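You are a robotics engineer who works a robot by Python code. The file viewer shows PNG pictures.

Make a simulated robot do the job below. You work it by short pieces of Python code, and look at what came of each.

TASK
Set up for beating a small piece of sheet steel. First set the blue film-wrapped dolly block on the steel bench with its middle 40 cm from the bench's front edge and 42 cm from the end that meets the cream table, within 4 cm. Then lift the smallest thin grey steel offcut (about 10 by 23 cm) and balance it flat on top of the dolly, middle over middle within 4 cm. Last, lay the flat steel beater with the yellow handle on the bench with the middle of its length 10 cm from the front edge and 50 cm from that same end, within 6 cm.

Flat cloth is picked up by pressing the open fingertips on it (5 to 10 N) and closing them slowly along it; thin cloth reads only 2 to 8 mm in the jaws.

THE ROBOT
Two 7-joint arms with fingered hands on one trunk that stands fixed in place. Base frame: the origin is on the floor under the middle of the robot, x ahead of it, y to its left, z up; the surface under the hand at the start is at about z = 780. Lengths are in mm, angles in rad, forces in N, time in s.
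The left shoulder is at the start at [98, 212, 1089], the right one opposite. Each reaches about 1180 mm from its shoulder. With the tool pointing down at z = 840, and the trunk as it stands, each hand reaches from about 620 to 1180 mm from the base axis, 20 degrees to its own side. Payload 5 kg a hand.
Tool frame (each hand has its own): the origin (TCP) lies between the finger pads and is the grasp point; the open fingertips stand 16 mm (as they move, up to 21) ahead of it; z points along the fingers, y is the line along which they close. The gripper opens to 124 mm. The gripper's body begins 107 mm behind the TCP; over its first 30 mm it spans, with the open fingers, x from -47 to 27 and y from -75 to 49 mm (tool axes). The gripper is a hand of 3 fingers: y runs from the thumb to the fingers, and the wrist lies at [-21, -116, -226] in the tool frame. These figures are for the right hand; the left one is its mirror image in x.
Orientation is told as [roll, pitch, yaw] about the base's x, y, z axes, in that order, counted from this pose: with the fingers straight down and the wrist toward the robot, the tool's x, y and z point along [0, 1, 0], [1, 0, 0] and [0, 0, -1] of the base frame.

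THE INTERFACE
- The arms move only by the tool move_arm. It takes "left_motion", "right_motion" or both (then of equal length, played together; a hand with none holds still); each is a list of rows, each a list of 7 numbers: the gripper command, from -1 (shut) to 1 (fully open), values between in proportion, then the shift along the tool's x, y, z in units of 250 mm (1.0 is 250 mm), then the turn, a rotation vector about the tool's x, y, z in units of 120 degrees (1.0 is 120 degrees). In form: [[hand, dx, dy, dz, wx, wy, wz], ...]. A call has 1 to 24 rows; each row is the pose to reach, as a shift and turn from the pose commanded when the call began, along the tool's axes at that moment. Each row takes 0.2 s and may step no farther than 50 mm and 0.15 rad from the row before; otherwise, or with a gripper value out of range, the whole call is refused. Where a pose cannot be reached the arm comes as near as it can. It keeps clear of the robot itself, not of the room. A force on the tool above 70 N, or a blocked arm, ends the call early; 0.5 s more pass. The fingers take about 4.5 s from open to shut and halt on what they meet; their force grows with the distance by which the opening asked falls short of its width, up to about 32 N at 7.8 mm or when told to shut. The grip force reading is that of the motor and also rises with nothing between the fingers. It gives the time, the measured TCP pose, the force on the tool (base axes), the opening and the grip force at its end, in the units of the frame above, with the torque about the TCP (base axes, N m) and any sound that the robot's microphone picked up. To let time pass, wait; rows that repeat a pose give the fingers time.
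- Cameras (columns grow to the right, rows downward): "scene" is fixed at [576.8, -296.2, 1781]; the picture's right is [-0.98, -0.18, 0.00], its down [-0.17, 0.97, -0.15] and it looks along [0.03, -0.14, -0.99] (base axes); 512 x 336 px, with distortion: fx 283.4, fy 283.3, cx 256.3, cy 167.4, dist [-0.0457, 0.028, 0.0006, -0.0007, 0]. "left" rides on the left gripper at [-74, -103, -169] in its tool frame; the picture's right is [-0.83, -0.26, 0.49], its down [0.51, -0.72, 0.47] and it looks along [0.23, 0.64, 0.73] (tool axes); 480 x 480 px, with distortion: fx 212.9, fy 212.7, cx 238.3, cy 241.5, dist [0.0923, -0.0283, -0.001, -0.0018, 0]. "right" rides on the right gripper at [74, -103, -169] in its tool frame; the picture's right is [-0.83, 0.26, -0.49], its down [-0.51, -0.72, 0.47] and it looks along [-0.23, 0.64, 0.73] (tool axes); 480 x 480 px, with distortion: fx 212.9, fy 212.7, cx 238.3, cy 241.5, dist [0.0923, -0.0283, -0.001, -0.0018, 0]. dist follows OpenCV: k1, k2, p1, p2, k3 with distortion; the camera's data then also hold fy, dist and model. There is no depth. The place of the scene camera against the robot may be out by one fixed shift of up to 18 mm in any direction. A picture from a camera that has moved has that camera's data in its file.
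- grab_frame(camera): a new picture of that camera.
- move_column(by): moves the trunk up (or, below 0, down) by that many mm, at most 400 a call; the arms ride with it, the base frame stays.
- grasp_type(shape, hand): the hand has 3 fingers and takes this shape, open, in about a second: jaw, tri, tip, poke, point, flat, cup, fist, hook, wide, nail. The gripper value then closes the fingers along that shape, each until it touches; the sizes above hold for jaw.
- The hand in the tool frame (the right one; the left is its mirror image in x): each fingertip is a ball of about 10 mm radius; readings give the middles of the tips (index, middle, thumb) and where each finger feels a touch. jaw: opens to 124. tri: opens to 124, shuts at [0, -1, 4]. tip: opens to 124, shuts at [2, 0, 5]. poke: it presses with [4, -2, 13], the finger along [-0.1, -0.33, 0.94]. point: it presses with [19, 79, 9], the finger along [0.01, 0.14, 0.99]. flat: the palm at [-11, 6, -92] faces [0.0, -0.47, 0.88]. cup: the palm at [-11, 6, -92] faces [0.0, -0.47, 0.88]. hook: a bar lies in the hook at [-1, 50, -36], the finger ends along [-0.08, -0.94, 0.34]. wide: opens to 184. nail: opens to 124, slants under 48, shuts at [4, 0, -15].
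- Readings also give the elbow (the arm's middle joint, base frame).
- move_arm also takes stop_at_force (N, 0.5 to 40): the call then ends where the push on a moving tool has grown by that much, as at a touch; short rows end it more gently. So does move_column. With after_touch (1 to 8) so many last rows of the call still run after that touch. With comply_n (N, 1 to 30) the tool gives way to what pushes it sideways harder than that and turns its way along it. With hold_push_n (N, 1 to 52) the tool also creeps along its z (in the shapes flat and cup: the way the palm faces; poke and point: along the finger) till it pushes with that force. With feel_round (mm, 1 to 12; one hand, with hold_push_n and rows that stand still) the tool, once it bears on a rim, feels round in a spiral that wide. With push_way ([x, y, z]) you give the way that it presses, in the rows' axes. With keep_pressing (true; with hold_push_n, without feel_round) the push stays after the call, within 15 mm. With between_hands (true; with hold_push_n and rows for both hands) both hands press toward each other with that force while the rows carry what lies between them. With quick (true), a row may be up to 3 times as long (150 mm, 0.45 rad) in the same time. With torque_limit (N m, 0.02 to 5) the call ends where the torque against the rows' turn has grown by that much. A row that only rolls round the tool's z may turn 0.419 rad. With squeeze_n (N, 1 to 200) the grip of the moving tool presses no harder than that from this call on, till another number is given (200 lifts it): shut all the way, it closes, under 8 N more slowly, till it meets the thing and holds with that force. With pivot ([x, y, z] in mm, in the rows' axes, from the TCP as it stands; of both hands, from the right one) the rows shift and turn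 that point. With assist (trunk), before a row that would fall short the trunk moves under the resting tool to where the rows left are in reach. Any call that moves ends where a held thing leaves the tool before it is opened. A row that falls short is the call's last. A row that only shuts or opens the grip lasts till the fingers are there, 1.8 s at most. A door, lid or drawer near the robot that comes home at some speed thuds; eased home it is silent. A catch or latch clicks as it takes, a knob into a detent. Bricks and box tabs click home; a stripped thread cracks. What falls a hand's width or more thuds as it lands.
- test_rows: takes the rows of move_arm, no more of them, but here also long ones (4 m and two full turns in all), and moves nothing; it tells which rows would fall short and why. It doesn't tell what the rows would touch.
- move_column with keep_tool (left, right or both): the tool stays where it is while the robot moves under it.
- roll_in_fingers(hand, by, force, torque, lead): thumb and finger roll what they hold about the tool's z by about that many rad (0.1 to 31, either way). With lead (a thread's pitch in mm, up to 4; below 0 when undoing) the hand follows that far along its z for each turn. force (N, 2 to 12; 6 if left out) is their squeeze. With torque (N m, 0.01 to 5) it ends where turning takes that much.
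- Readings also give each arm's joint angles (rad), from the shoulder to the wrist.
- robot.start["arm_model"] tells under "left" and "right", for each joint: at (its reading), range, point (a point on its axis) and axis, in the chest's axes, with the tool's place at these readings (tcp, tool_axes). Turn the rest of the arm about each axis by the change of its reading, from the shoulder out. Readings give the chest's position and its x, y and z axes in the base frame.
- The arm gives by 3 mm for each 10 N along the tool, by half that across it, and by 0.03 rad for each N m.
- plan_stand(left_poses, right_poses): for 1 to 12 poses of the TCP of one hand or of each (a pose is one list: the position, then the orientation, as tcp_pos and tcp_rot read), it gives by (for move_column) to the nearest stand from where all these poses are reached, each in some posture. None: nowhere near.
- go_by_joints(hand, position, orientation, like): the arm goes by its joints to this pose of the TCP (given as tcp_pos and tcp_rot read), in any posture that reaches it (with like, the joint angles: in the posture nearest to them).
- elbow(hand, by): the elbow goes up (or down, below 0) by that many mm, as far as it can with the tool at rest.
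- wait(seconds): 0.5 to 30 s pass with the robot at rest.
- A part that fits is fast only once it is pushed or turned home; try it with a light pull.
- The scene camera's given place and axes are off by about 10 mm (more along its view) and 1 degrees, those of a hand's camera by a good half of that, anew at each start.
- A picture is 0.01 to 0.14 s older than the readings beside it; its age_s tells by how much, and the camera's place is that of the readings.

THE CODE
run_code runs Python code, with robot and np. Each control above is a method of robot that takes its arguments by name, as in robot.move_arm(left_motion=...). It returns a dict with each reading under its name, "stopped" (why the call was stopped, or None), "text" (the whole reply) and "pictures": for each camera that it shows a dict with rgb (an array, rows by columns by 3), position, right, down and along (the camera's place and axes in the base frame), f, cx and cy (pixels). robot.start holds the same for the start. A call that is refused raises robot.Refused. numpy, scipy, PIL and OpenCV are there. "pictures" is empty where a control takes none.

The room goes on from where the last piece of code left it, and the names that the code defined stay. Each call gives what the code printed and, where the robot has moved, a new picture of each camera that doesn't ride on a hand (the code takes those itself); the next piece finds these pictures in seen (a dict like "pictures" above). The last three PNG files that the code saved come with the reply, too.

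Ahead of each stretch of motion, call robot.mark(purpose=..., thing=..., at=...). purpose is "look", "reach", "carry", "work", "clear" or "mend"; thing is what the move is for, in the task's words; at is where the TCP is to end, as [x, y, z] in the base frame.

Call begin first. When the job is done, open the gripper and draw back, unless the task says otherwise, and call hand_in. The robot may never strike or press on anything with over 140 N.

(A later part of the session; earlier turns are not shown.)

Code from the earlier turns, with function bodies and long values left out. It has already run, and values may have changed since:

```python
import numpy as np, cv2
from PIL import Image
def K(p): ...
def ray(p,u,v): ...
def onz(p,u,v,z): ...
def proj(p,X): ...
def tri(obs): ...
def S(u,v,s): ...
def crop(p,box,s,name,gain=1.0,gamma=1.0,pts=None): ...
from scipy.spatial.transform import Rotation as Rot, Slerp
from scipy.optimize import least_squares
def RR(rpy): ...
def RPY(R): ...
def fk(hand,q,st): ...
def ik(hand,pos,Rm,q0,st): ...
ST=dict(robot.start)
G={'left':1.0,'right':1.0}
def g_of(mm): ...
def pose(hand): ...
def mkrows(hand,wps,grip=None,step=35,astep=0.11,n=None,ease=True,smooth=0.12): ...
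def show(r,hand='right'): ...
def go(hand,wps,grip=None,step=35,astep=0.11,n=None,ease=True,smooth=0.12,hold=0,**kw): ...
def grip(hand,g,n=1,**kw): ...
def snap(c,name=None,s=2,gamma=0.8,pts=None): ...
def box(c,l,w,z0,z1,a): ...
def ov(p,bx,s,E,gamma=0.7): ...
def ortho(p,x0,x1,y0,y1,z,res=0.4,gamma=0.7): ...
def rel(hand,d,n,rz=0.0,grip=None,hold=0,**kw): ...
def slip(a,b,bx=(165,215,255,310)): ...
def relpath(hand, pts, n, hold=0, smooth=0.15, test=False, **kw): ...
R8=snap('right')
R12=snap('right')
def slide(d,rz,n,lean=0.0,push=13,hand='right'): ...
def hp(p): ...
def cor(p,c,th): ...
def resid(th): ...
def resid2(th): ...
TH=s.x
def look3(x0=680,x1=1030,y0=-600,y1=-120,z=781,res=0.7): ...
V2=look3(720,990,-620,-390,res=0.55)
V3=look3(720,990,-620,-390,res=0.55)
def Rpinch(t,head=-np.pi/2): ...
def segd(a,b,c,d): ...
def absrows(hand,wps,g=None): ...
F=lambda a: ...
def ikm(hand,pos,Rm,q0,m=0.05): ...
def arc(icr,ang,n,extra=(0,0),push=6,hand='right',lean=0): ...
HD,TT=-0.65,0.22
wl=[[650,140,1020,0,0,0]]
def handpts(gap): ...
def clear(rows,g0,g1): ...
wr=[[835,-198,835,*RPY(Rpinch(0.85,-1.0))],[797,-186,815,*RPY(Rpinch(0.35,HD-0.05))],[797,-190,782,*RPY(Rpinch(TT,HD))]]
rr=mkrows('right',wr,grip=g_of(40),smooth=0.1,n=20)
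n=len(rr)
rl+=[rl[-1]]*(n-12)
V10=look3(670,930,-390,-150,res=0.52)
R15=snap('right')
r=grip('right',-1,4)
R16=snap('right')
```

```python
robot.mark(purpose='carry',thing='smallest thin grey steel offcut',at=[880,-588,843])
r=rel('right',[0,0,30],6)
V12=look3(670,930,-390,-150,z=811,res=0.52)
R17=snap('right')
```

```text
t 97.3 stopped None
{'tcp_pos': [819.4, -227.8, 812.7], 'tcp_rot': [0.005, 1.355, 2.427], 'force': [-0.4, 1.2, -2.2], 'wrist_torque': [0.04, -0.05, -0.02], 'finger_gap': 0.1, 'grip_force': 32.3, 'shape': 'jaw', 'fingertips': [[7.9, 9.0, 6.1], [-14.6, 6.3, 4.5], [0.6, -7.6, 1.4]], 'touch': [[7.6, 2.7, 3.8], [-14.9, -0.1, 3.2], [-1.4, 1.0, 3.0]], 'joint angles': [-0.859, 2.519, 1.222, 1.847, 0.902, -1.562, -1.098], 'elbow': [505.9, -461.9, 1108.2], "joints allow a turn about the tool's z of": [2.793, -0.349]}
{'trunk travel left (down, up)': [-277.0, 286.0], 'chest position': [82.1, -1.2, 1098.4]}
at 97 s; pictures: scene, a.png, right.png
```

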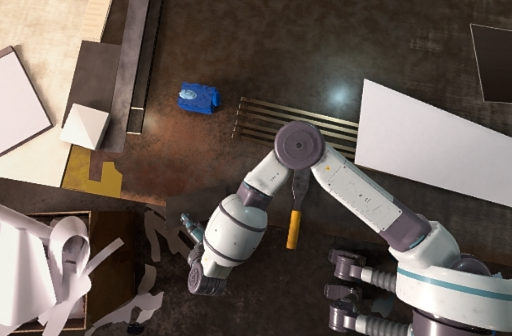

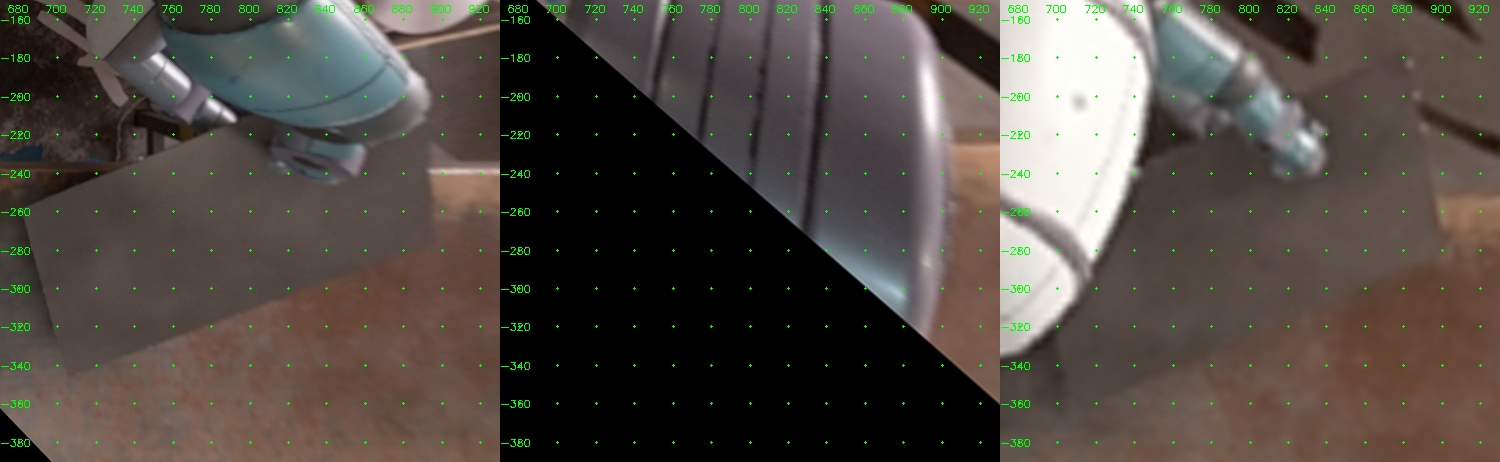

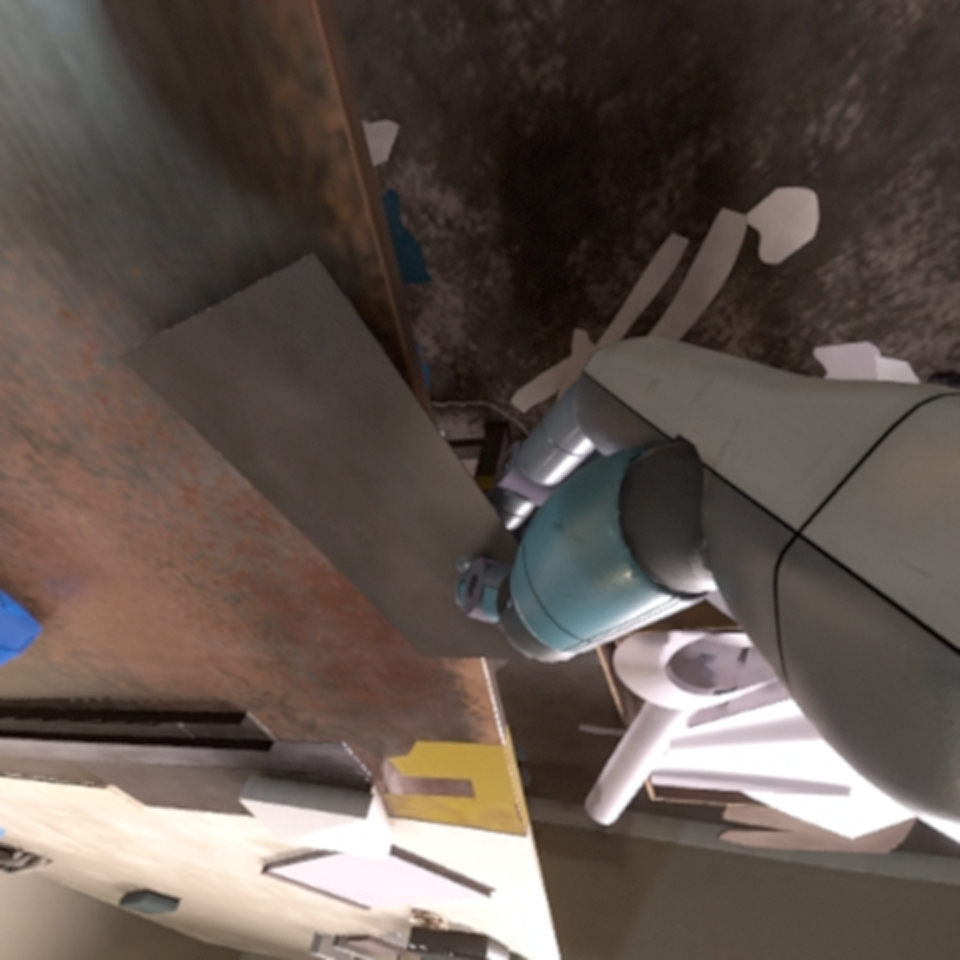

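```python
c15=cor(R15,'r',TH)
W0=np.array([onz(c15,*S(u,v,2),781) for u,v in[(248,318),(22,387),(343,669)]]+[[883,-178,781]])
print(W0)
pin0=np.array([817.9,-225.9,783.2])+RR([0.002,1.352,2.429])@[0,0.8,3.5];pin0[2]=781
Lc=W0-pin0;print('corners D,C,B,A from pinch',Lc,'com',Lc.mean(0))
def fit(p,uv,p0,Ra):
    p=cor(p,'r',TH);pin=p0+Ra@[0,1,3.3];uv=np.array([S(u,v,2) for u,v in uv])
    f=lambda x:np.r_[(proj(p,Rot.from_rotvec(x[:3]).apply(Lc[:3])+pin+x[3:])-uv).ravel(),x[3:]/1.5]
    s=least_squares(f,np.zeros(6));Q=Rot.from_rotvec(s.x[:3]);X=Q.apply(Lc)+pin+s.x[3:]
    print('rot',s.x,'res',s.fun[:6]);print(X,'com',X.mean(0));return Q.as_matrix(),X
fit(R16,[(317,254),(85,363),(417,662)],np.array([817.9,-225.9,783.2]),RR([0.002,1.352,2.429]))
Q,X=fit(R17,[(312,254),(125,359),(420,656)],*pose('right'))
# dolly height from wide baselines
print(tri([(cor(R8,'r',TH),*S(420,429,2)),(V2[0],*S(483,242,2))]),tri([(cor(R8,'r',TH),*S(374,515,2)),(V2[0],*S(461,275,2))]))
crop(V2[0],(195,105,315,230),8,'b.png',pts=proj(V2[0],[[x,y,z] for x in(806,926) for y in(-609,-695) for z in(780,840)]))
c11=cor(R12,'r',TH);crop(c11,(310,290,470,460),6,'c.png',pts=proj(c11,[[x,y,z] for x in(806,926) for y in(-609,-695) for z in(780,840)]))
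```

```text
[[ 680.71 -256.11  781.  ]
 [ 704.7  -359.85  781.  ]
 [ 897.45 -285.54  781.  ]
 [ 883.   -178.    781.  ]]
corners D,C,B,A from pinch [[-139.64  -28.09    0.  ]
 [-115.65 -131.83    0.  ]
 [  77.1   -57.52    0.  ]
 [  62.65   50.03    0.  ]] com [-28.89 -41.85   0.  ]
rot [-0.   -0.01  0.02 -0.65  3.06  0.14] res [-0.07 -0.34  0.41  1.02 -2.13 -0.69]
[[ 680.61 -256.3   780.94]
 [ 707.13 -359.42  781.52]
 [ 898.   -280.42  782.36]
 [ 880.93 -173.26  781.81]] com [ 791.67 -267.35  781.66]
rot [ 0.1  -0.03  0.06 -1.7   1.86 -0.1 ] res [-0.01  0.28  0.2   0.41 -1.19 -0.4 ]
[[ 682.24 -263.35  802.8 ]
 [ 712.15 -365.07  793.03]
 [ 900.2  -280.87  807.89]
 [ 879.59 -174.86  818.41]] com [ 793.55 -271.04  805.53]
(array([ 922.4, -699.2,  833.7]), [0.2, 0.2]) (array([ 923. , -640.9,  838.5]), [0.9, 0.9])
at 97 s; pictures: b.png, c.png
```

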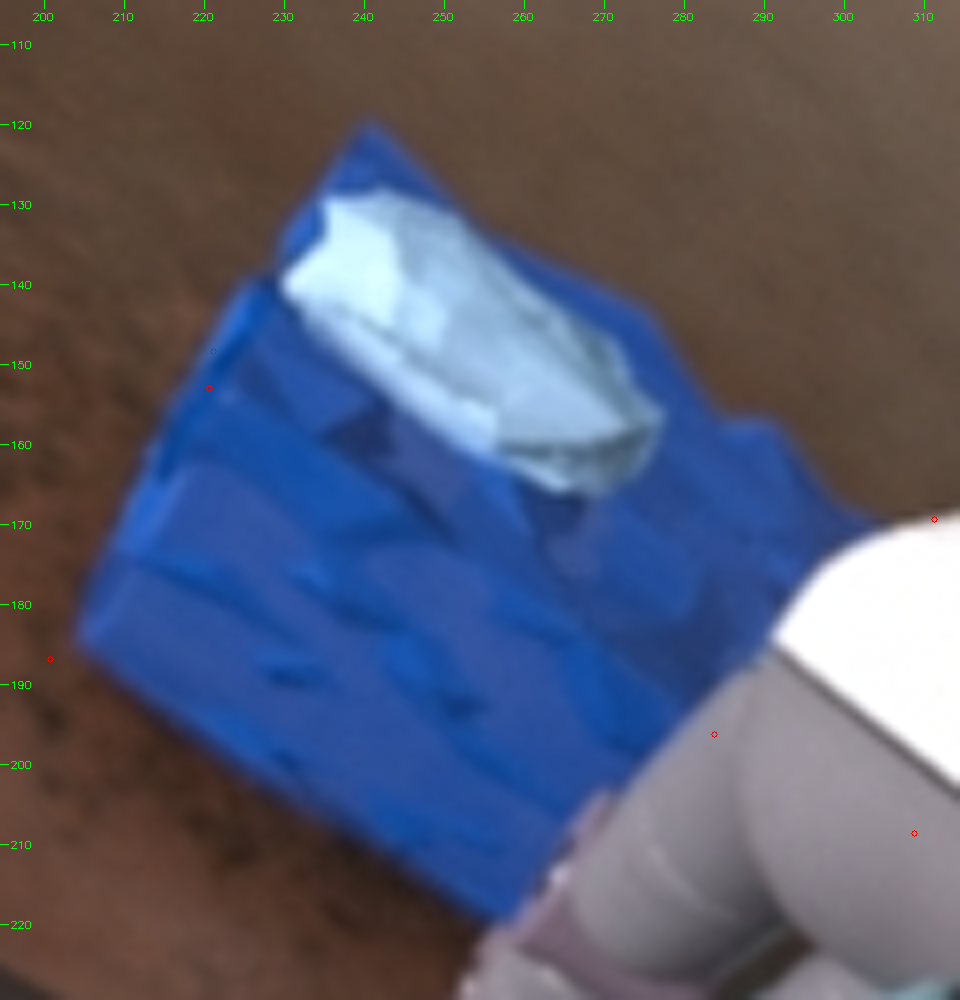

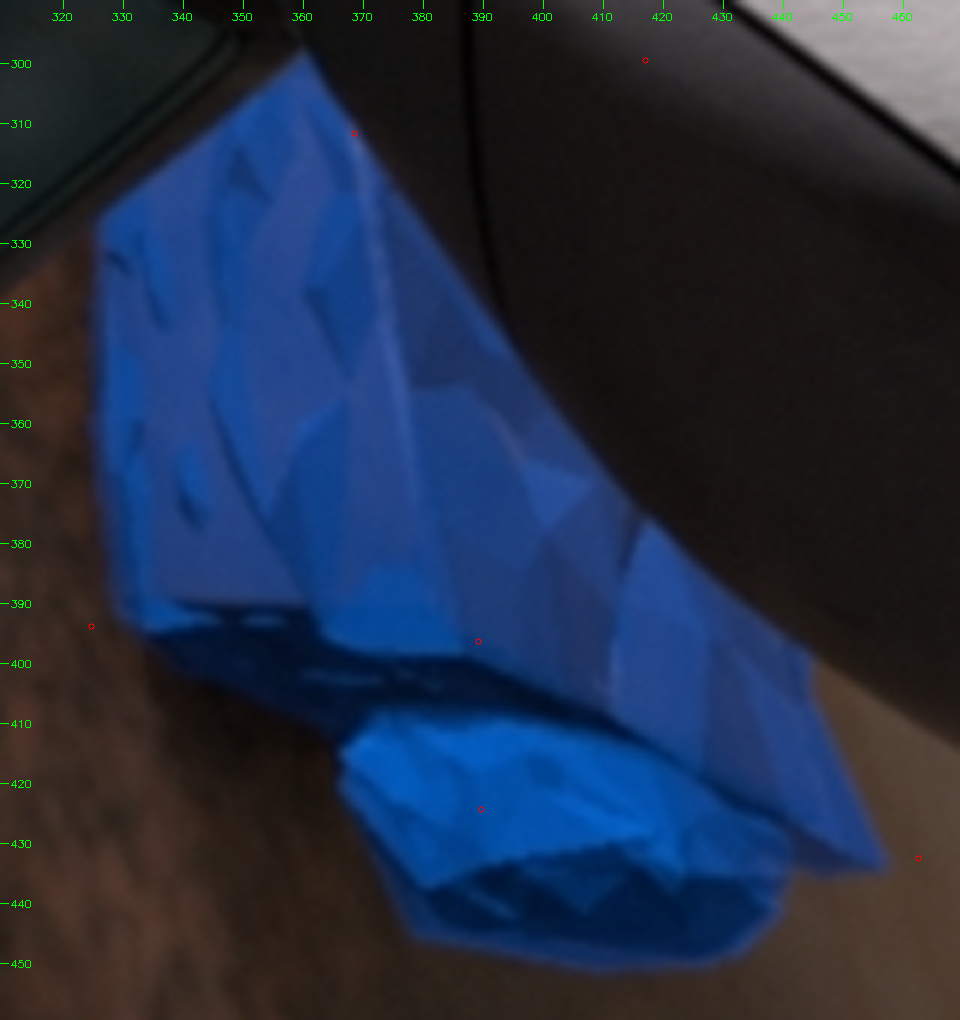

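```python
HD2=-0.47
Rpl=Rot.from_rotvec(-0.09*np.array([np.cos(HD2),np.sin(HD2),0])).as_matrix()@Rpinch(0.21,HD2)
rp=RPY(Rpl);cur=ST['right_tcp_rot']
wps=[[821,-236,862,*cur],[866,-530,878,*rp],[873,-587,862,*rp]]
rows=mkrows('right',wps,step=24,smooth=0.1);poly=np.array([[0,0],[1,0],[0,1]],'f4');clear(rows,0,0)
t=robot.test_rows(right_motion=rows)['text'];print(len(rows),t)
if t.startswith('every'):
    r=go('right',wps,step=24,smooth=0.1)
V13=look3(720,1000,-780,-500,z=858,res=0.56)
R18=snap('right')
```

```text
[(725, 21), (727, 33), (732, 44), (739, 42), (748, 41), (758, 42), (769, 43), (780, 44), (792, 45), (805, 46), (819, 47), (833, 48), (847, 49), (861, 50), (875, 51), (889, 49), (903, 43), (913, 39), (918, 36)]
19 every row is in reach
right fingertips at the last pose, as now bent (base frame): [[872.0, -595.0, 854.0], [881.0, -574.0, 854.0], [876.0, -587.0, 869.0]]
t 101.5 stopped None
{'tcp_pos': [872.6, -586.9, 861.6], 'tcp_rot': [0.39, 1.339, 3.054], 'force': [-0.4, -0.5, -2.4], 'wrist_torque': [0.11, -0.02, 0.02], 'finger_gap': 0.1, 'grip_force': 31.5, 'shape': 'jaw', 'fingertips': [[7.8, 9.3, 5.0], [-14.6, 6.3, 4.5], [0.6, -7.6, 1.4]], 'touch': [[9.5, 1.6, 3.5], [-15.5, 0.1, 2.3], [0.5, -0.1, 2.6]], 'joint angles': [-0.698, 1.986, 1.112, 1.677, 0.925, -1.056, -1.932], 'elbow': [319.2, -635.5, 1124.3], "joints allow a turn about the tool's z of": [1.396, -2.618]}
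{'trunk travel left (down, up)': [-277.0, 286.0], 'chest position': [82.1, -1.2, 1097.9]}
at 101 s; pictures: scene, a.png, right.png
```

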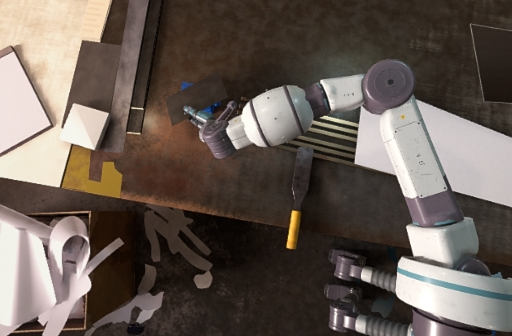

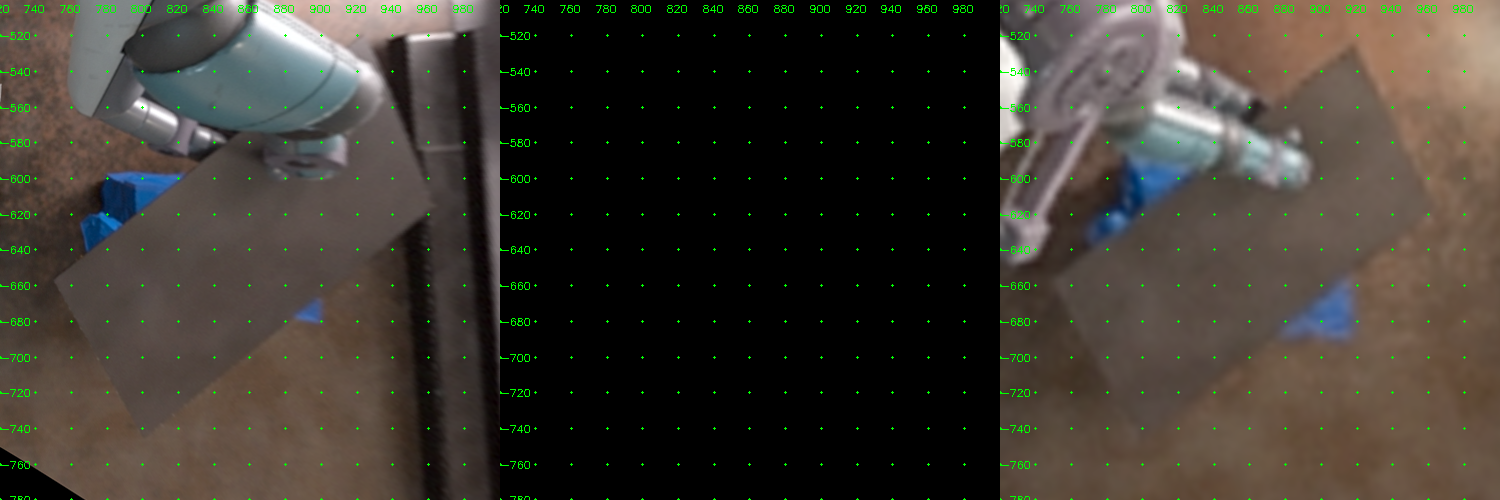

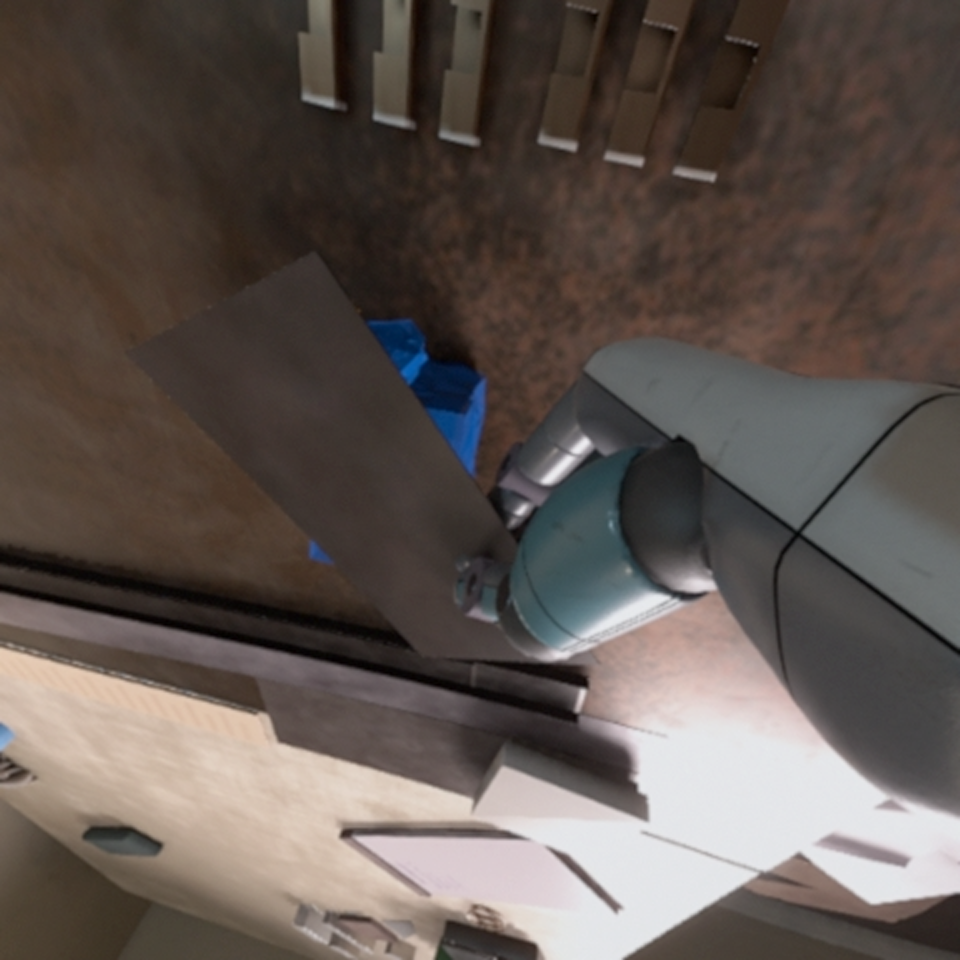

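```python
Q,X=fit(R18,[(314,252),(128,354),(422,656)],*pose('right'))
r=rel('right',[3,0,-26],9,stop_at_force=3)
V14=look3(720,1000,-780,-500,z=839,res=0.56)
R19=snap('right')
```

```text
rot [ 0.05  0.03  0.3  -0.99  2.13  0.49] res [ 0.03 -0.36  0.34  1.1  -1.75 -0.9 ]
[[ 749.34 -654.74  861.57]
 [ 803.08 -746.48  855.74]
 [ 964.9  -618.07  855.98]
 [ 919.14 -519.86  861.83]] com [ 859.12 -634.79  858.78]
t 103.6 stopped stopped in row 8 (right hand): the force on the tool changed by as much as was asked; the commanded pose now lies on the row's line, as far along as the tool got
{'tcp_pos': [874.7, -585.8, 842.7], 'tcp_rot': [0.406, 1.342, 3.066], 'force': [-0.4, -0.3, -0.8], 'wrist_torque': [-0.01, -0.06, -0.01], 'finger_gap': 0.1, 'grip_force': 32.0, 'shape': 'jaw', 'fingertips': [[7.8, 8.3, 5.6], [-15.7, 9.3, 4.7], [0.6, -7.6, 1.4]], 'touch': [[8.1, 1.6, 1.9], [-15.9, 3.4, 2.3], [-0.7, 0.0, 4.3]], 'joint angles': [-0.749, 1.997, 1.127, 1.663, 0.894, -1.037, -1.909], 'elbow': [324.3, -632.1, 1119.7], "joints allow a turn about the tool's z of": [1.222, -2.618]}
{'trunk travel left (down, up)': [-278.0, 286.0], 'chest position': [82.4, -0.0, 1100.7], 'stopped in row 8 (right hand)': "the force on the tool changed by as much as was asked; the commanded pose now lies on the row's line, as far along as the tool got"}
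at 104 s; pictures: scene, a.png, right.png
```

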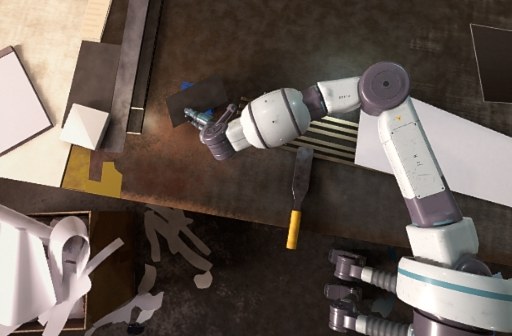

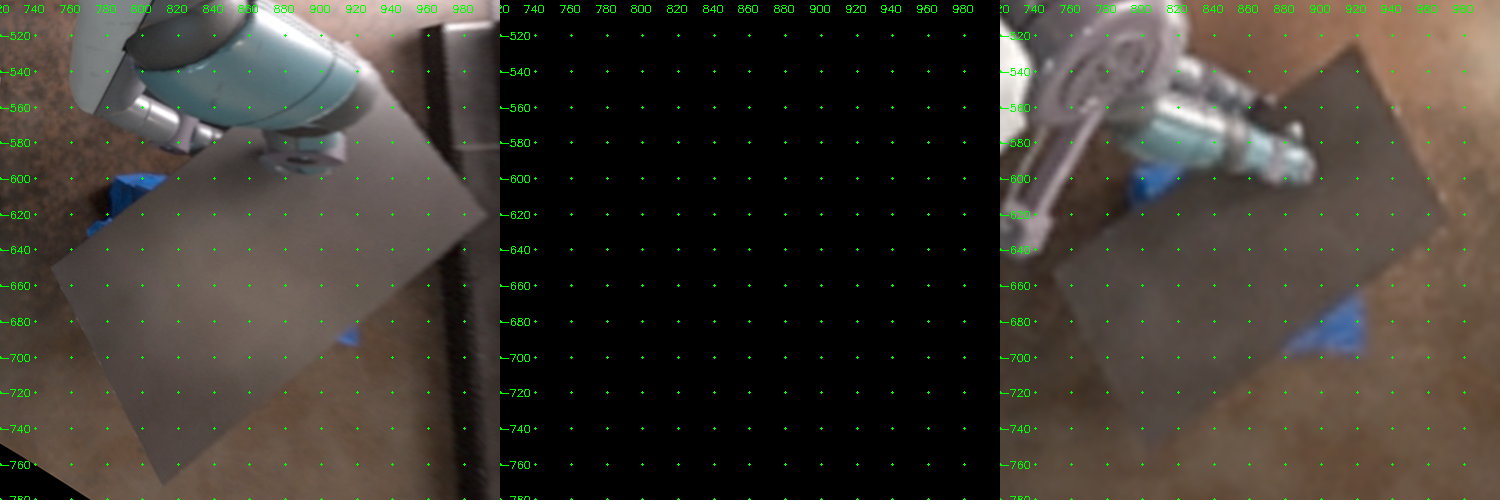

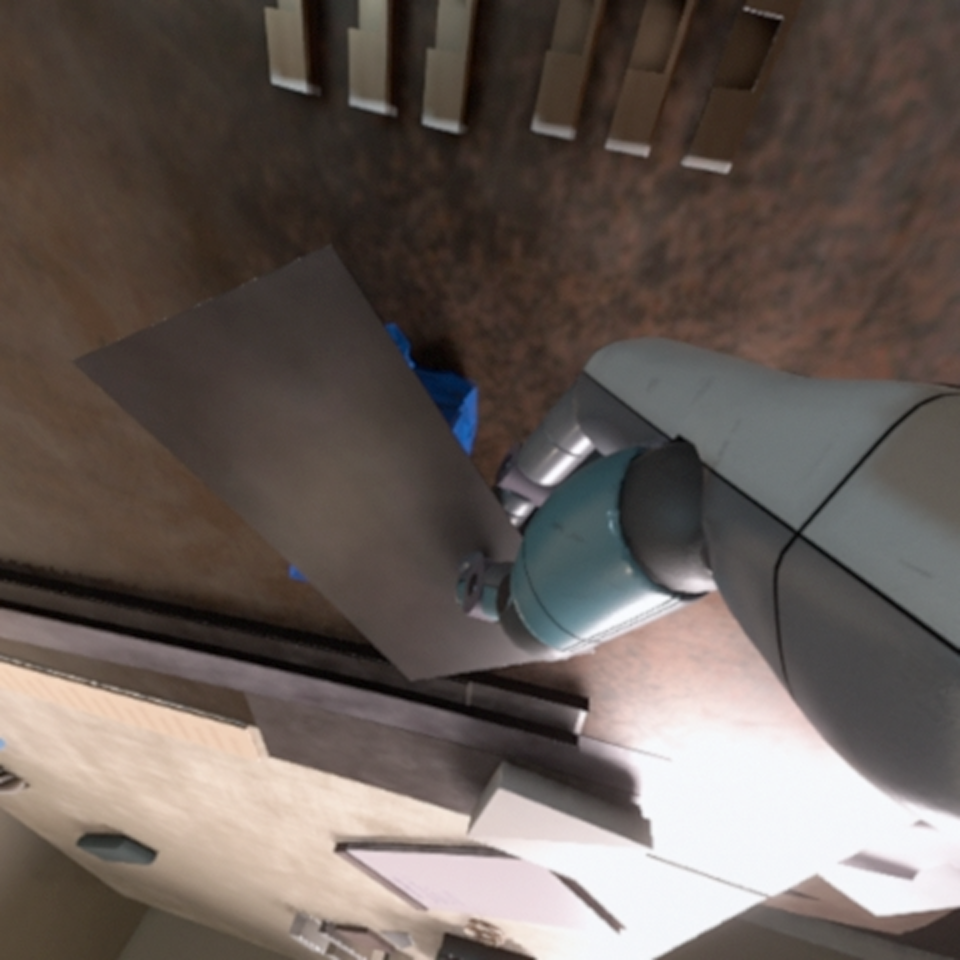

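```python
Q,X=fit(R19,[(330,245),(77,360),(412,681)],*pose('right'))
nrm=Q[:,2];cm=X.mean(0);print('normal',nrm)
zat=lambda x,y:cm[2]-(nrm[0]*(x-cm[0])+nrm[1]*(y-cm[1]))/nrm[2]
for p in[(806,-610),(866,-610),(926,-610),(870,-640),(895,-640),(895,-653),(806,-696),(880,-696)]:print(p,round(zat(*p),1))
c8=cor(R8,'r',TH);crop(c8,(175,225,270,300),10,'b.png');crop(V2[0],(220,115,290,175),13,'c.png')
```

```text
rot [-0.17 -0.07  0.27 -2.43  3.29 -0.53] res [ 0.07 -0.44  0.41  1.43 -2.68 -0.71]
[[ 748.12 -648.96  839.73]
 [ 798.49 -740.77  859.03]
 [ 964.1  -617.41  853.83]
 [ 921.91 -519.38  834.25]] com [ 858.15 -631.63  846.71]
normal [-0.09  0.16  0.98]
(806, -610) 838.6
(866, -610) 843.9
(926, -610) 849.2
(870, -640) 849.1
(895, -640) 851.3
(895, -653) 853.4
(806, -696) 852.5
(880, -696) 859.0
at 104 s; pictures: b.png, c.png
```

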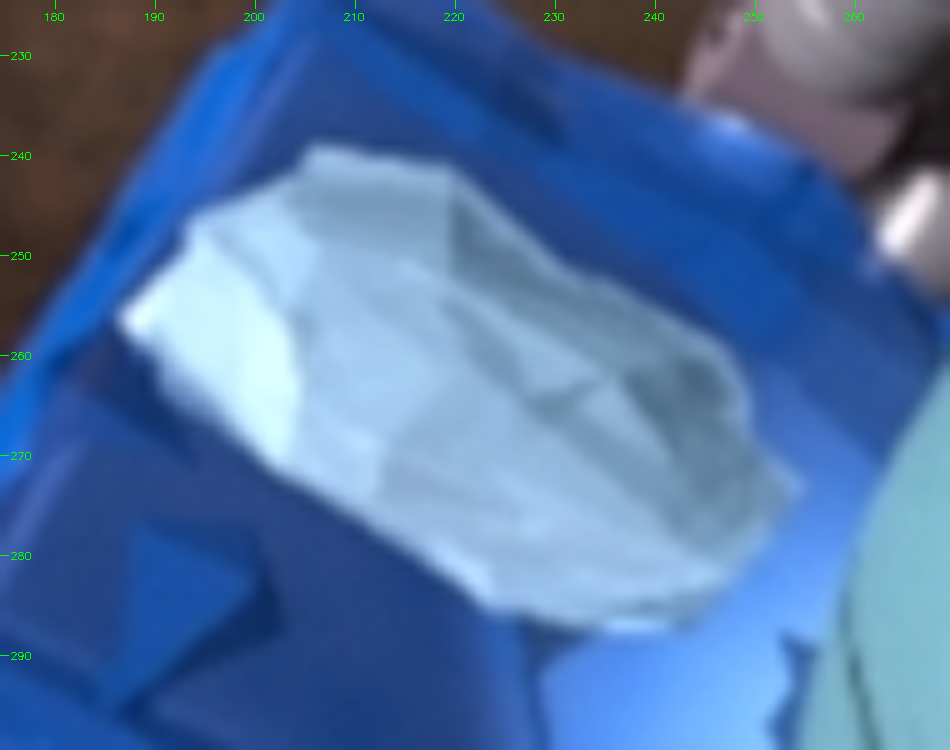

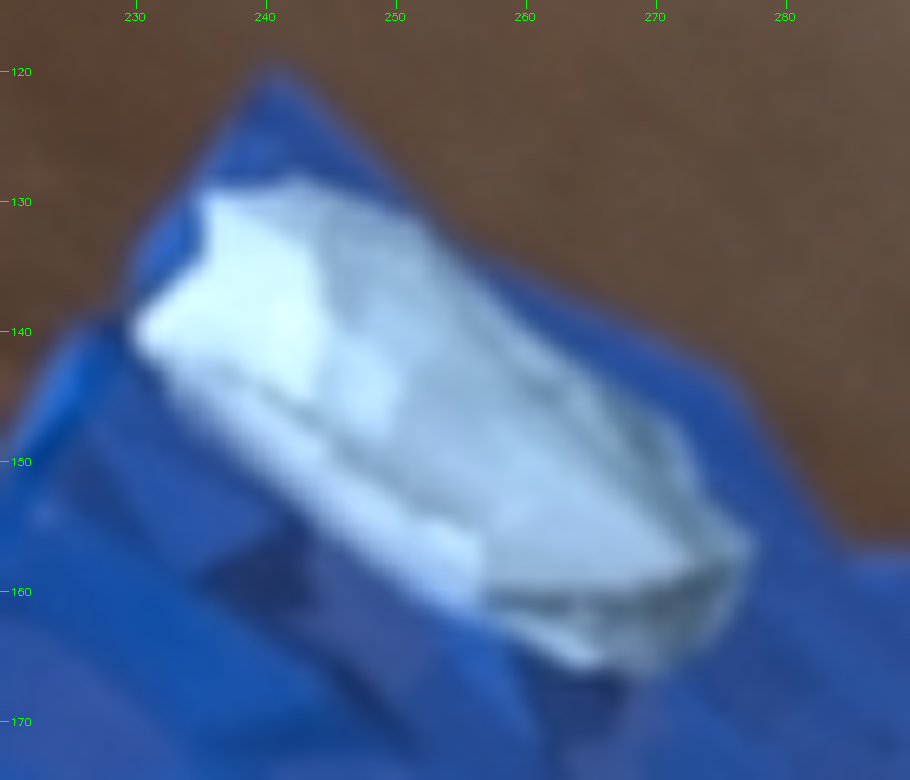

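```python
for a,b in[((255,273),(277.3,156)),((246,279),(273,158)),((206,239),(235.3,129)),((204,262),(244,140)),((223,283),(256.5,156)),((206,250),(243,133))]:print(tri([(c8,*a),(V2[0],*b)]))
robot.mark(purpose='clear',thing='smallest thin grey steel offcut',at=[835,-540,848])
r=grip('right',g_of(24),3)
V15=look3(720,1000,-780,-500,z=839,res=0.56)
R20=snap('right')
```

```text
(array([ 864.4, -655.8,  846.3]), [0.7, 0.7])
(array([ 869.8, -646.4,  845.5]), [0.2, 0.2])
(array([ 919.4, -666. ,  837.9]), [4.3, 4.3])
(array([ 909.2, -640.7,  845.4]), [0.2, 0.2])
(array([ 887.9, -633.8,  842.8]), [0.7, 0.7])
(array([ 912.9, -650.9,  846.2]), [1.0, 1.0])
t 105.4 stopped None
{'tcp_pos': [874.8, -585.9, 842.9], 'tcp_rot': [0.405, 1.34, 3.064], 'force': [-0.4, 0.6, -0.2], 'mean force': [-0.19, 0.2, -0.16], 'wrist_torque': [-0.03, 0.02, 0.01], 'finger_gap': 25.8, 'grip_force': 0.0, 'shape': 'jaw', 'fingertips': [[8.3, 21.7, 4.8], [-15.7, 22.5, 4.7], [-0.9, -23.4, 3.8]], 'joint angles': [-0.749, 1.997, 1.127, 1.662, 0.897, -1.037, -1.913], 'elbow': [324.3, -632.1, 1119.7], "joints allow a turn about the tool's z of": [1.222, -2.618]}
{'trunk travel left (down, up)': [-278.0, 286.0], 'chest position': [82.4, -0.0, 1100.7]}
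at 105 s; pictures: scene, a.png, right.png
```

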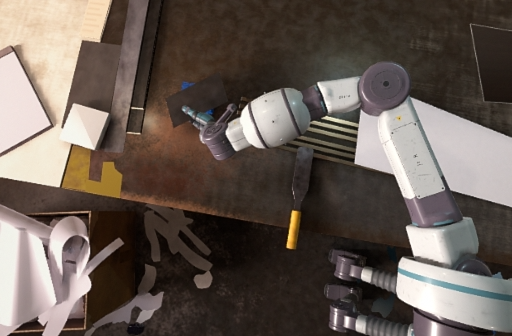

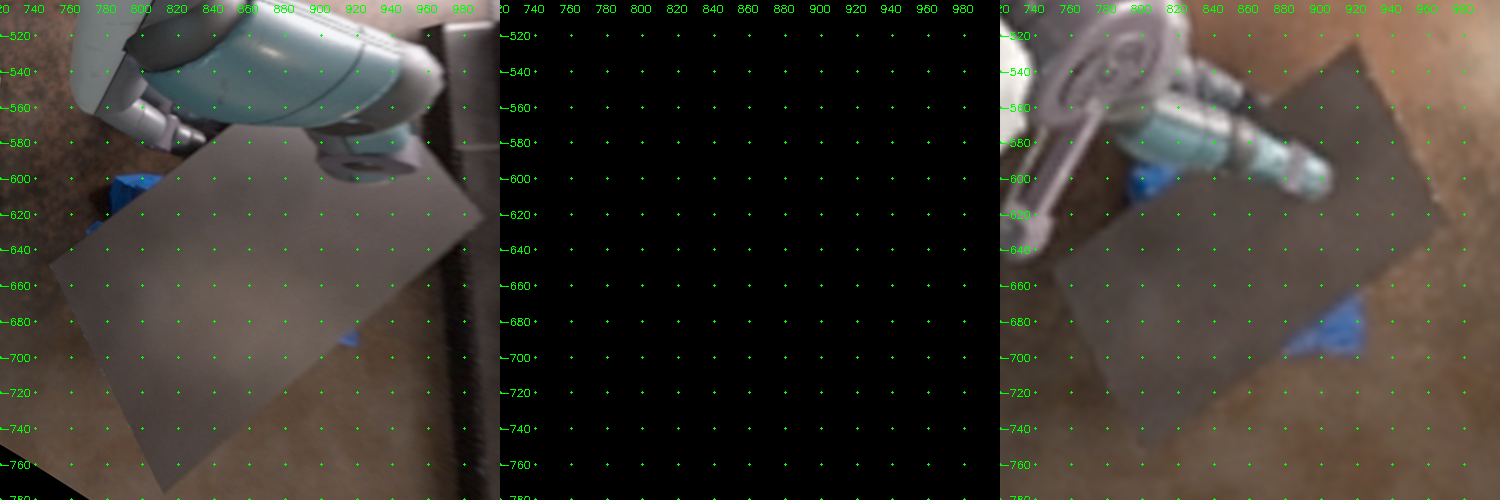

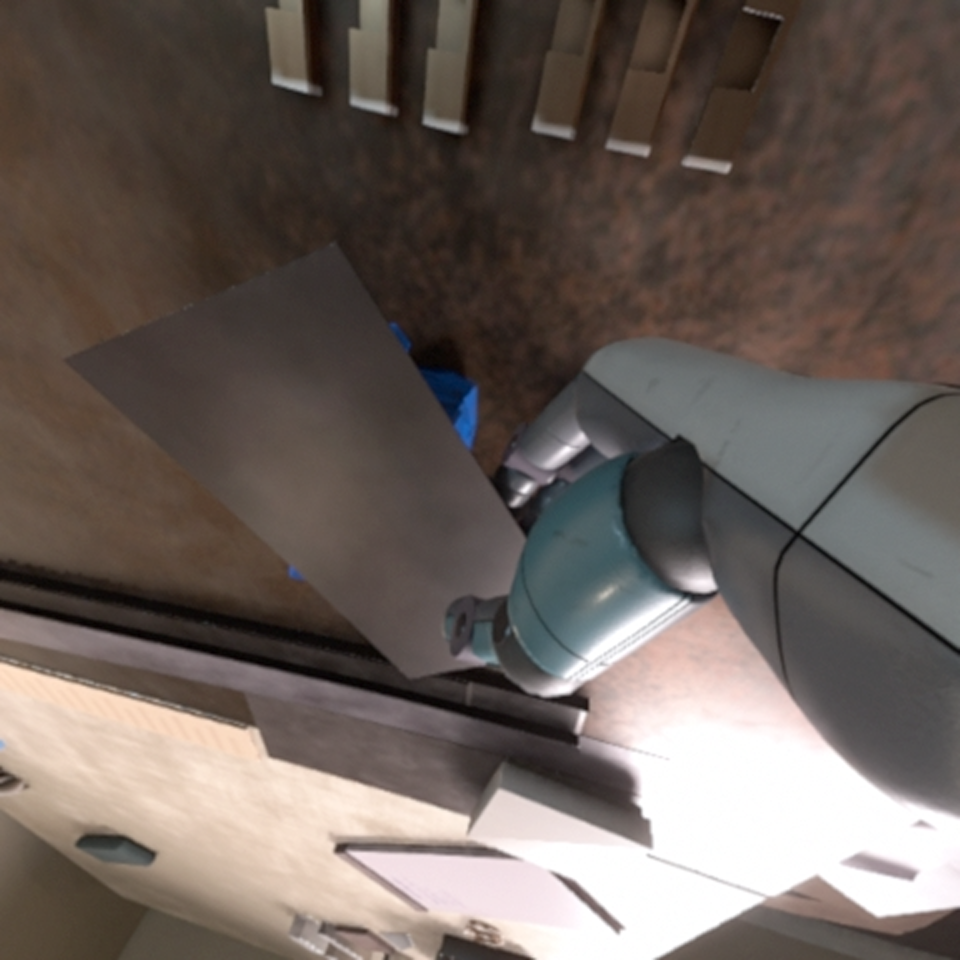

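```python
def fit6(obs,x0=None):
    f=lambda x:np.concatenate([((proj(p,Rot.from_rotvec(x[:3]).apply(Lc[ii]-Lc.mean(0))+x[3:])-np.array(uv))*w).ravel() for p,ii,uv,w in obs])
    s=least_squares(f,np.r_[0,0,.3,860,-635,845] if x0 is None else x0);Q=Rot.from_rotvec(s.x[:3]);X=Q.apply(Lc-Lc.mean(0))+s.x[3:]
    n=Q.as_matrix()[:,2];print('com',s.x[3:],'normal',n,'tilt',round(np.degrees(np.arccos(n[2])),1),'res',s.fun);print(X);return Q.as_matrix(),X
c20=cor(R20,'r',TH)
Q,X=fit6([(c20,[0,1,2],[S(333,242,2),S(66,359,2),S(410,679,2)],1)])
def enh(p,z):
    a=ortho(p,850,935,-680,-625,z,res=0.17,gamma=1.0).astype(float);g=a[...,0];m=g[100:220,150:380];lo,hi=np.percentile(m,1)-10,np.percentile(m,99)+5
    o=np.clip((g-lo)/(hi-lo),0,1)*255;o=np.dstack([o]*3);mk=(a[...,1]==255)&(a[...,0]==0);o[mk]=(255,0,0);return o.astype(np.uint8)
Image.fromarray(np.vstack([np.hstack([enh(p,z) for p in(c8,V2[0],V3[0])]) for z in(843,847,851)])).save('a.png')
```

```text
com [ 855.32 -625.77  855.09] normal [-0.    0.12  0.99] tilt 6.7 res [-0.  0.  0.  0.  0.  0.]
[[ 744.52 -639.11  856.37]
 [ 792.86 -733.32  867.55]
 [ 961.95 -615.41  854.15]
 [ 921.96 -515.24  842.3 ]]
at 105 s; pictures: a.png
```

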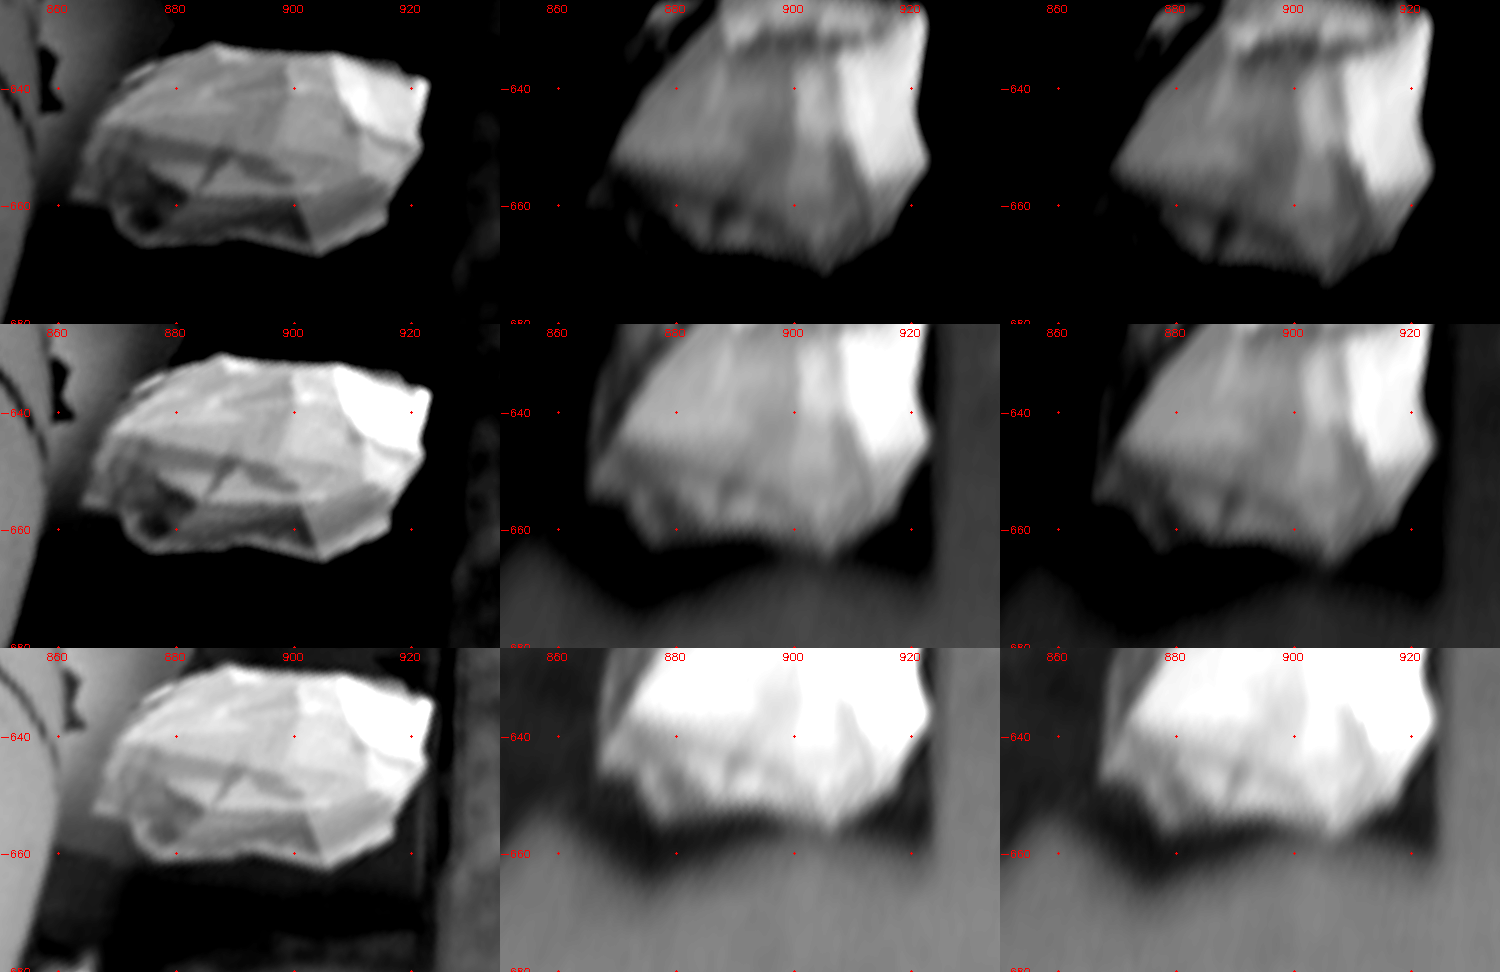

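```python
c16=cor(R16,'r',TH)
def edgepts(p,a,b,w=4,n=24,lo=0.08,hi=0.92):
    im=cv2.GaussianBlur(p['rgb'].astype('f4'),(0,0),0.7);a=np.array(a,float);b=np.array(b,float)
    P3=np.linspace(a+(b-a)*lo,a+(b-a)*hi,n);uv=proj(p,P3);t=uv[-1]-uv[0];t/=np.linalg.norm(t);nn=np.array([-t[1],t[0]]);ss=np.arange(-w,w+.01,.25);out=[]
    for q in uv:
        pr=0
        for k in(-2,-1,0,1,2):
            xy=(q+k*t+ss[:,None]*nn).astype('f4');pr=pr+cv2.remap(im,xy[None,:,0],xy[None,:,1],cv2.INTER_CUBIC)[0]
        g=np.linalg.norm(pr[4:]-pr[:-4],axis=1);i=g.argmax();out.append(q+ss[i+2]*nn)
    return np.array(out)
def onzs(p,uv,z):return np.array([onz(p,u,v,z) for u,v in uv])
Wg=np.array([onz(c16,*S(u,v,2),781) for u,v in[(317,254),(85,363),(417,662)]]+[[882,-175,781]])
lines=[]
for i,(lo,hi) in enumerate([(.08,.92),(.08,.92),(.03,.25),(.55,.92)]):
    e=onzs(c16,edgepts(c16,Wg[i],Wg[(i+1)%4],lo=lo,hi=hi),781)[:,:2].astype('f4');lines.append(cv2.fitLine(e,cv2.DIST_HUBER,0,.01,.01).ravel())
def isect(l,m):
    t=np.linalg.solve(np.array([l[:2],-m[:2]]).T,m[2:]-l[2:]);return l[2:]+t[0]*l[:2]
Wm=np.array([np.r_[isect(lines[i-1],lines[i]),781] for i in range(4)]);print(Wg,Wm,[round(float(np.linalg.norm(Wm[i]-Wm[(i+1)%4])),1) for i in range(4)])
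Lm=Wm-Wm.mean(0)
def fitE(specs,x0,it=3):
    x=np.array(x0,float)
    for k in range(it):
        X=Rot.from_rotvec(x[:3]).apply(Lm)+x[3:];obs=[]
        for p,i,lo,hi,w in specs:
            uv=edgepts(p,X[i],X[(i+1)%4],w=(4 if k==0 else 2) if p['f']<250 else 2,lo=lo,hi=hi,n=max(5,int(24*(hi-lo))));obs.append((p,i,np.array([ray(p,*q)[1] for q in uv]),w))
        def f(x):
            X=Rot.from_rotvec(x[:3]).apply(Lm)+x[3:];o=[]
            for p,i,D,w in obs:
                n=np.cross(X[i]-p['position'],X[(i+1)%4]-p['position']);o+=list(D@n/np.linalg.norm(n)*p['f']*w)
            return np.array(o)
        s=least_squares(f,x,loss='soft_l1',f_scale=0.4,x_scale=[.01]*3+[1]*3);x=s.x
    Q=Rot.from_rotvec(x[:3]);n=Q.as_matrix()[:,2];X=Q.apply(Lm)+x[3:]
    print('com',x[3:],'normal',n.round(3).tolist(),'tilt',round(np.degrees(np.arccos(n[2])),1),'res',round(np.median(np.abs(s.fun)),2));print(X);return x,X
def init(p,uv):
    f=lambda x:np.r_[(proj(p,Rot.from_rotvec(x[:3]).apply(Lm[:3])+x[3:])-np.array([S(u,v,2) for u,v in uv])).ravel(),(x[5]-847)/8]
    return least_squares(f,np.r_[0,0,.3,860,-635,845]).x
sp=[(c20,0,.08,.92,1),(c20,1,.05,.92,1),(c20,2,.03,.2,1),(c20,3,.55,.95,1),(V15[2],1,.1,.9,.5),(V15[2],2,.1,.9,.5),(V15[2],3,.02,.25,.5)]
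x20,X=fitE(sp,init(c20,[(333,242),(66,359),(410,679)]))
Image.fromarray(ov(c20,(20,100,320,370),3,[(X[i],X[(i+1)%4]) for i in range(4)]+box((865,-654),120,86,780,836,0))).save('a.png')
```

```text
[[ 680.79 -256.29  781.  ]
 [ 706.55 -359.79  781.  ]
 [ 901.57 -278.91  781.  ]
 [ 882.   -175.    781.  ]] [[ 680.37 -257.08  781.  ]
 [ 706.52 -361.19  781.  ]
 [ 902.18 -279.36  781.  ]
 [ 881.12 -171.75  781.  ]] [107.4, 212.1, 109.7, 218.1]
com [ 858.91 -632.37  844.16] normal [-0.091, 0.219, 0.971] tilt 13.7 res 0.22
[[ 747.71 -649.1   837.46]
 [ 796.09 -741.51  862.84]
 [ 968.02 -617.88  851.17]
 [ 923.81 -520.96  825.17]]
at 105 s; pictures: a.png
```

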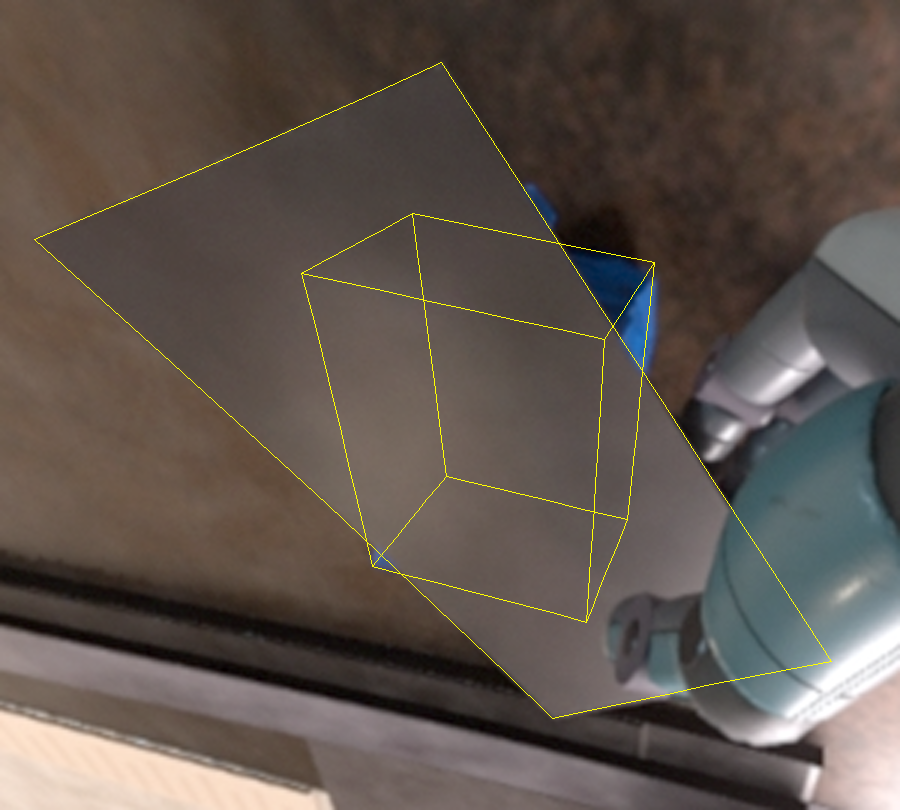

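```python
robot.mark(purpose='mend',thing='smallest thin grey steel offcut',at=[919,-586,849])
r=rel('right',[21,17,-4],5)
R21=robot.grab_frame(camera='right')['pictures']['right']
r=grip('right',-1,3)
V16=look3(720,1000,-780,-500,z=845,res=0.56)
R22=snap('right')
```

```text
t 106.8 stopped None
{'tcp_pos': [895.0, -567.7, 838.8], 'tcp_rot': [0.403, 1.34, 3.064], 'force': [-0.3, 0.2, 1.6], 'wrist_torque': [0.06, 0.1, 0.04], 'finger_gap': 26.0, 'grip_force': 0.1, 'shape': 'jaw', 'fingertips': [[8.3, 21.7, 4.8], [-15.7, 22.5, 4.7], [-0.9, -23.4, 3.8]], 'touch': [None, [-17.3, 67.2, -36.1], None], 'joint angles': [-0.756, 2.054, 1.122, 1.62, 0.908, -1.033, -1.892], 'elbow': [344.0, -621.6, 1120.4], "joints allow a turn about the tool's z of": [1.222, -2.443]}
{'trunk travel left (down, up)': [-278.0, 286.0], 'chest position': [82.2, 0.2, 1100.7]}
t 108.9 stopped None
{'tcp_pos': [895.4, -567.5, 838.6], 'tcp_rot': [0.411, 1.342, 3.072], 'force': [-0.4, 0.4, 0.0], 'mean force': [0.03, 0.04, 0.23], 'wrist_torque': [-0.07, -0.07, -0.02], 'finger_gap': 0.3, 'grip_force': 31.7, 'shape': 'jaw', 'fingertips': [[10.9, 6.4, 4.3], [-16.2, 5.5, 5.4], [0.5, -8.9, 1.5]], 'touch': [[10.7, 0.5, 2.2], [-16.2, 0.2, 2.6], [1.0, -1.7, 5.0]], 'joint angles': [-0.757, 2.054, 1.121, 1.621, 0.902, -1.031, -1.888], 'elbow': [347.2, -621.4, 1120.1], "joints allow a turn about the tool's z of": [1.222, -2.443]}
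{'trunk travel left (down, up)': [-278.0, 286.0], 'chest position': [82.3, -0.0, 1100.7]}
at 109 s; pictures: scene, a.png, right.png
```

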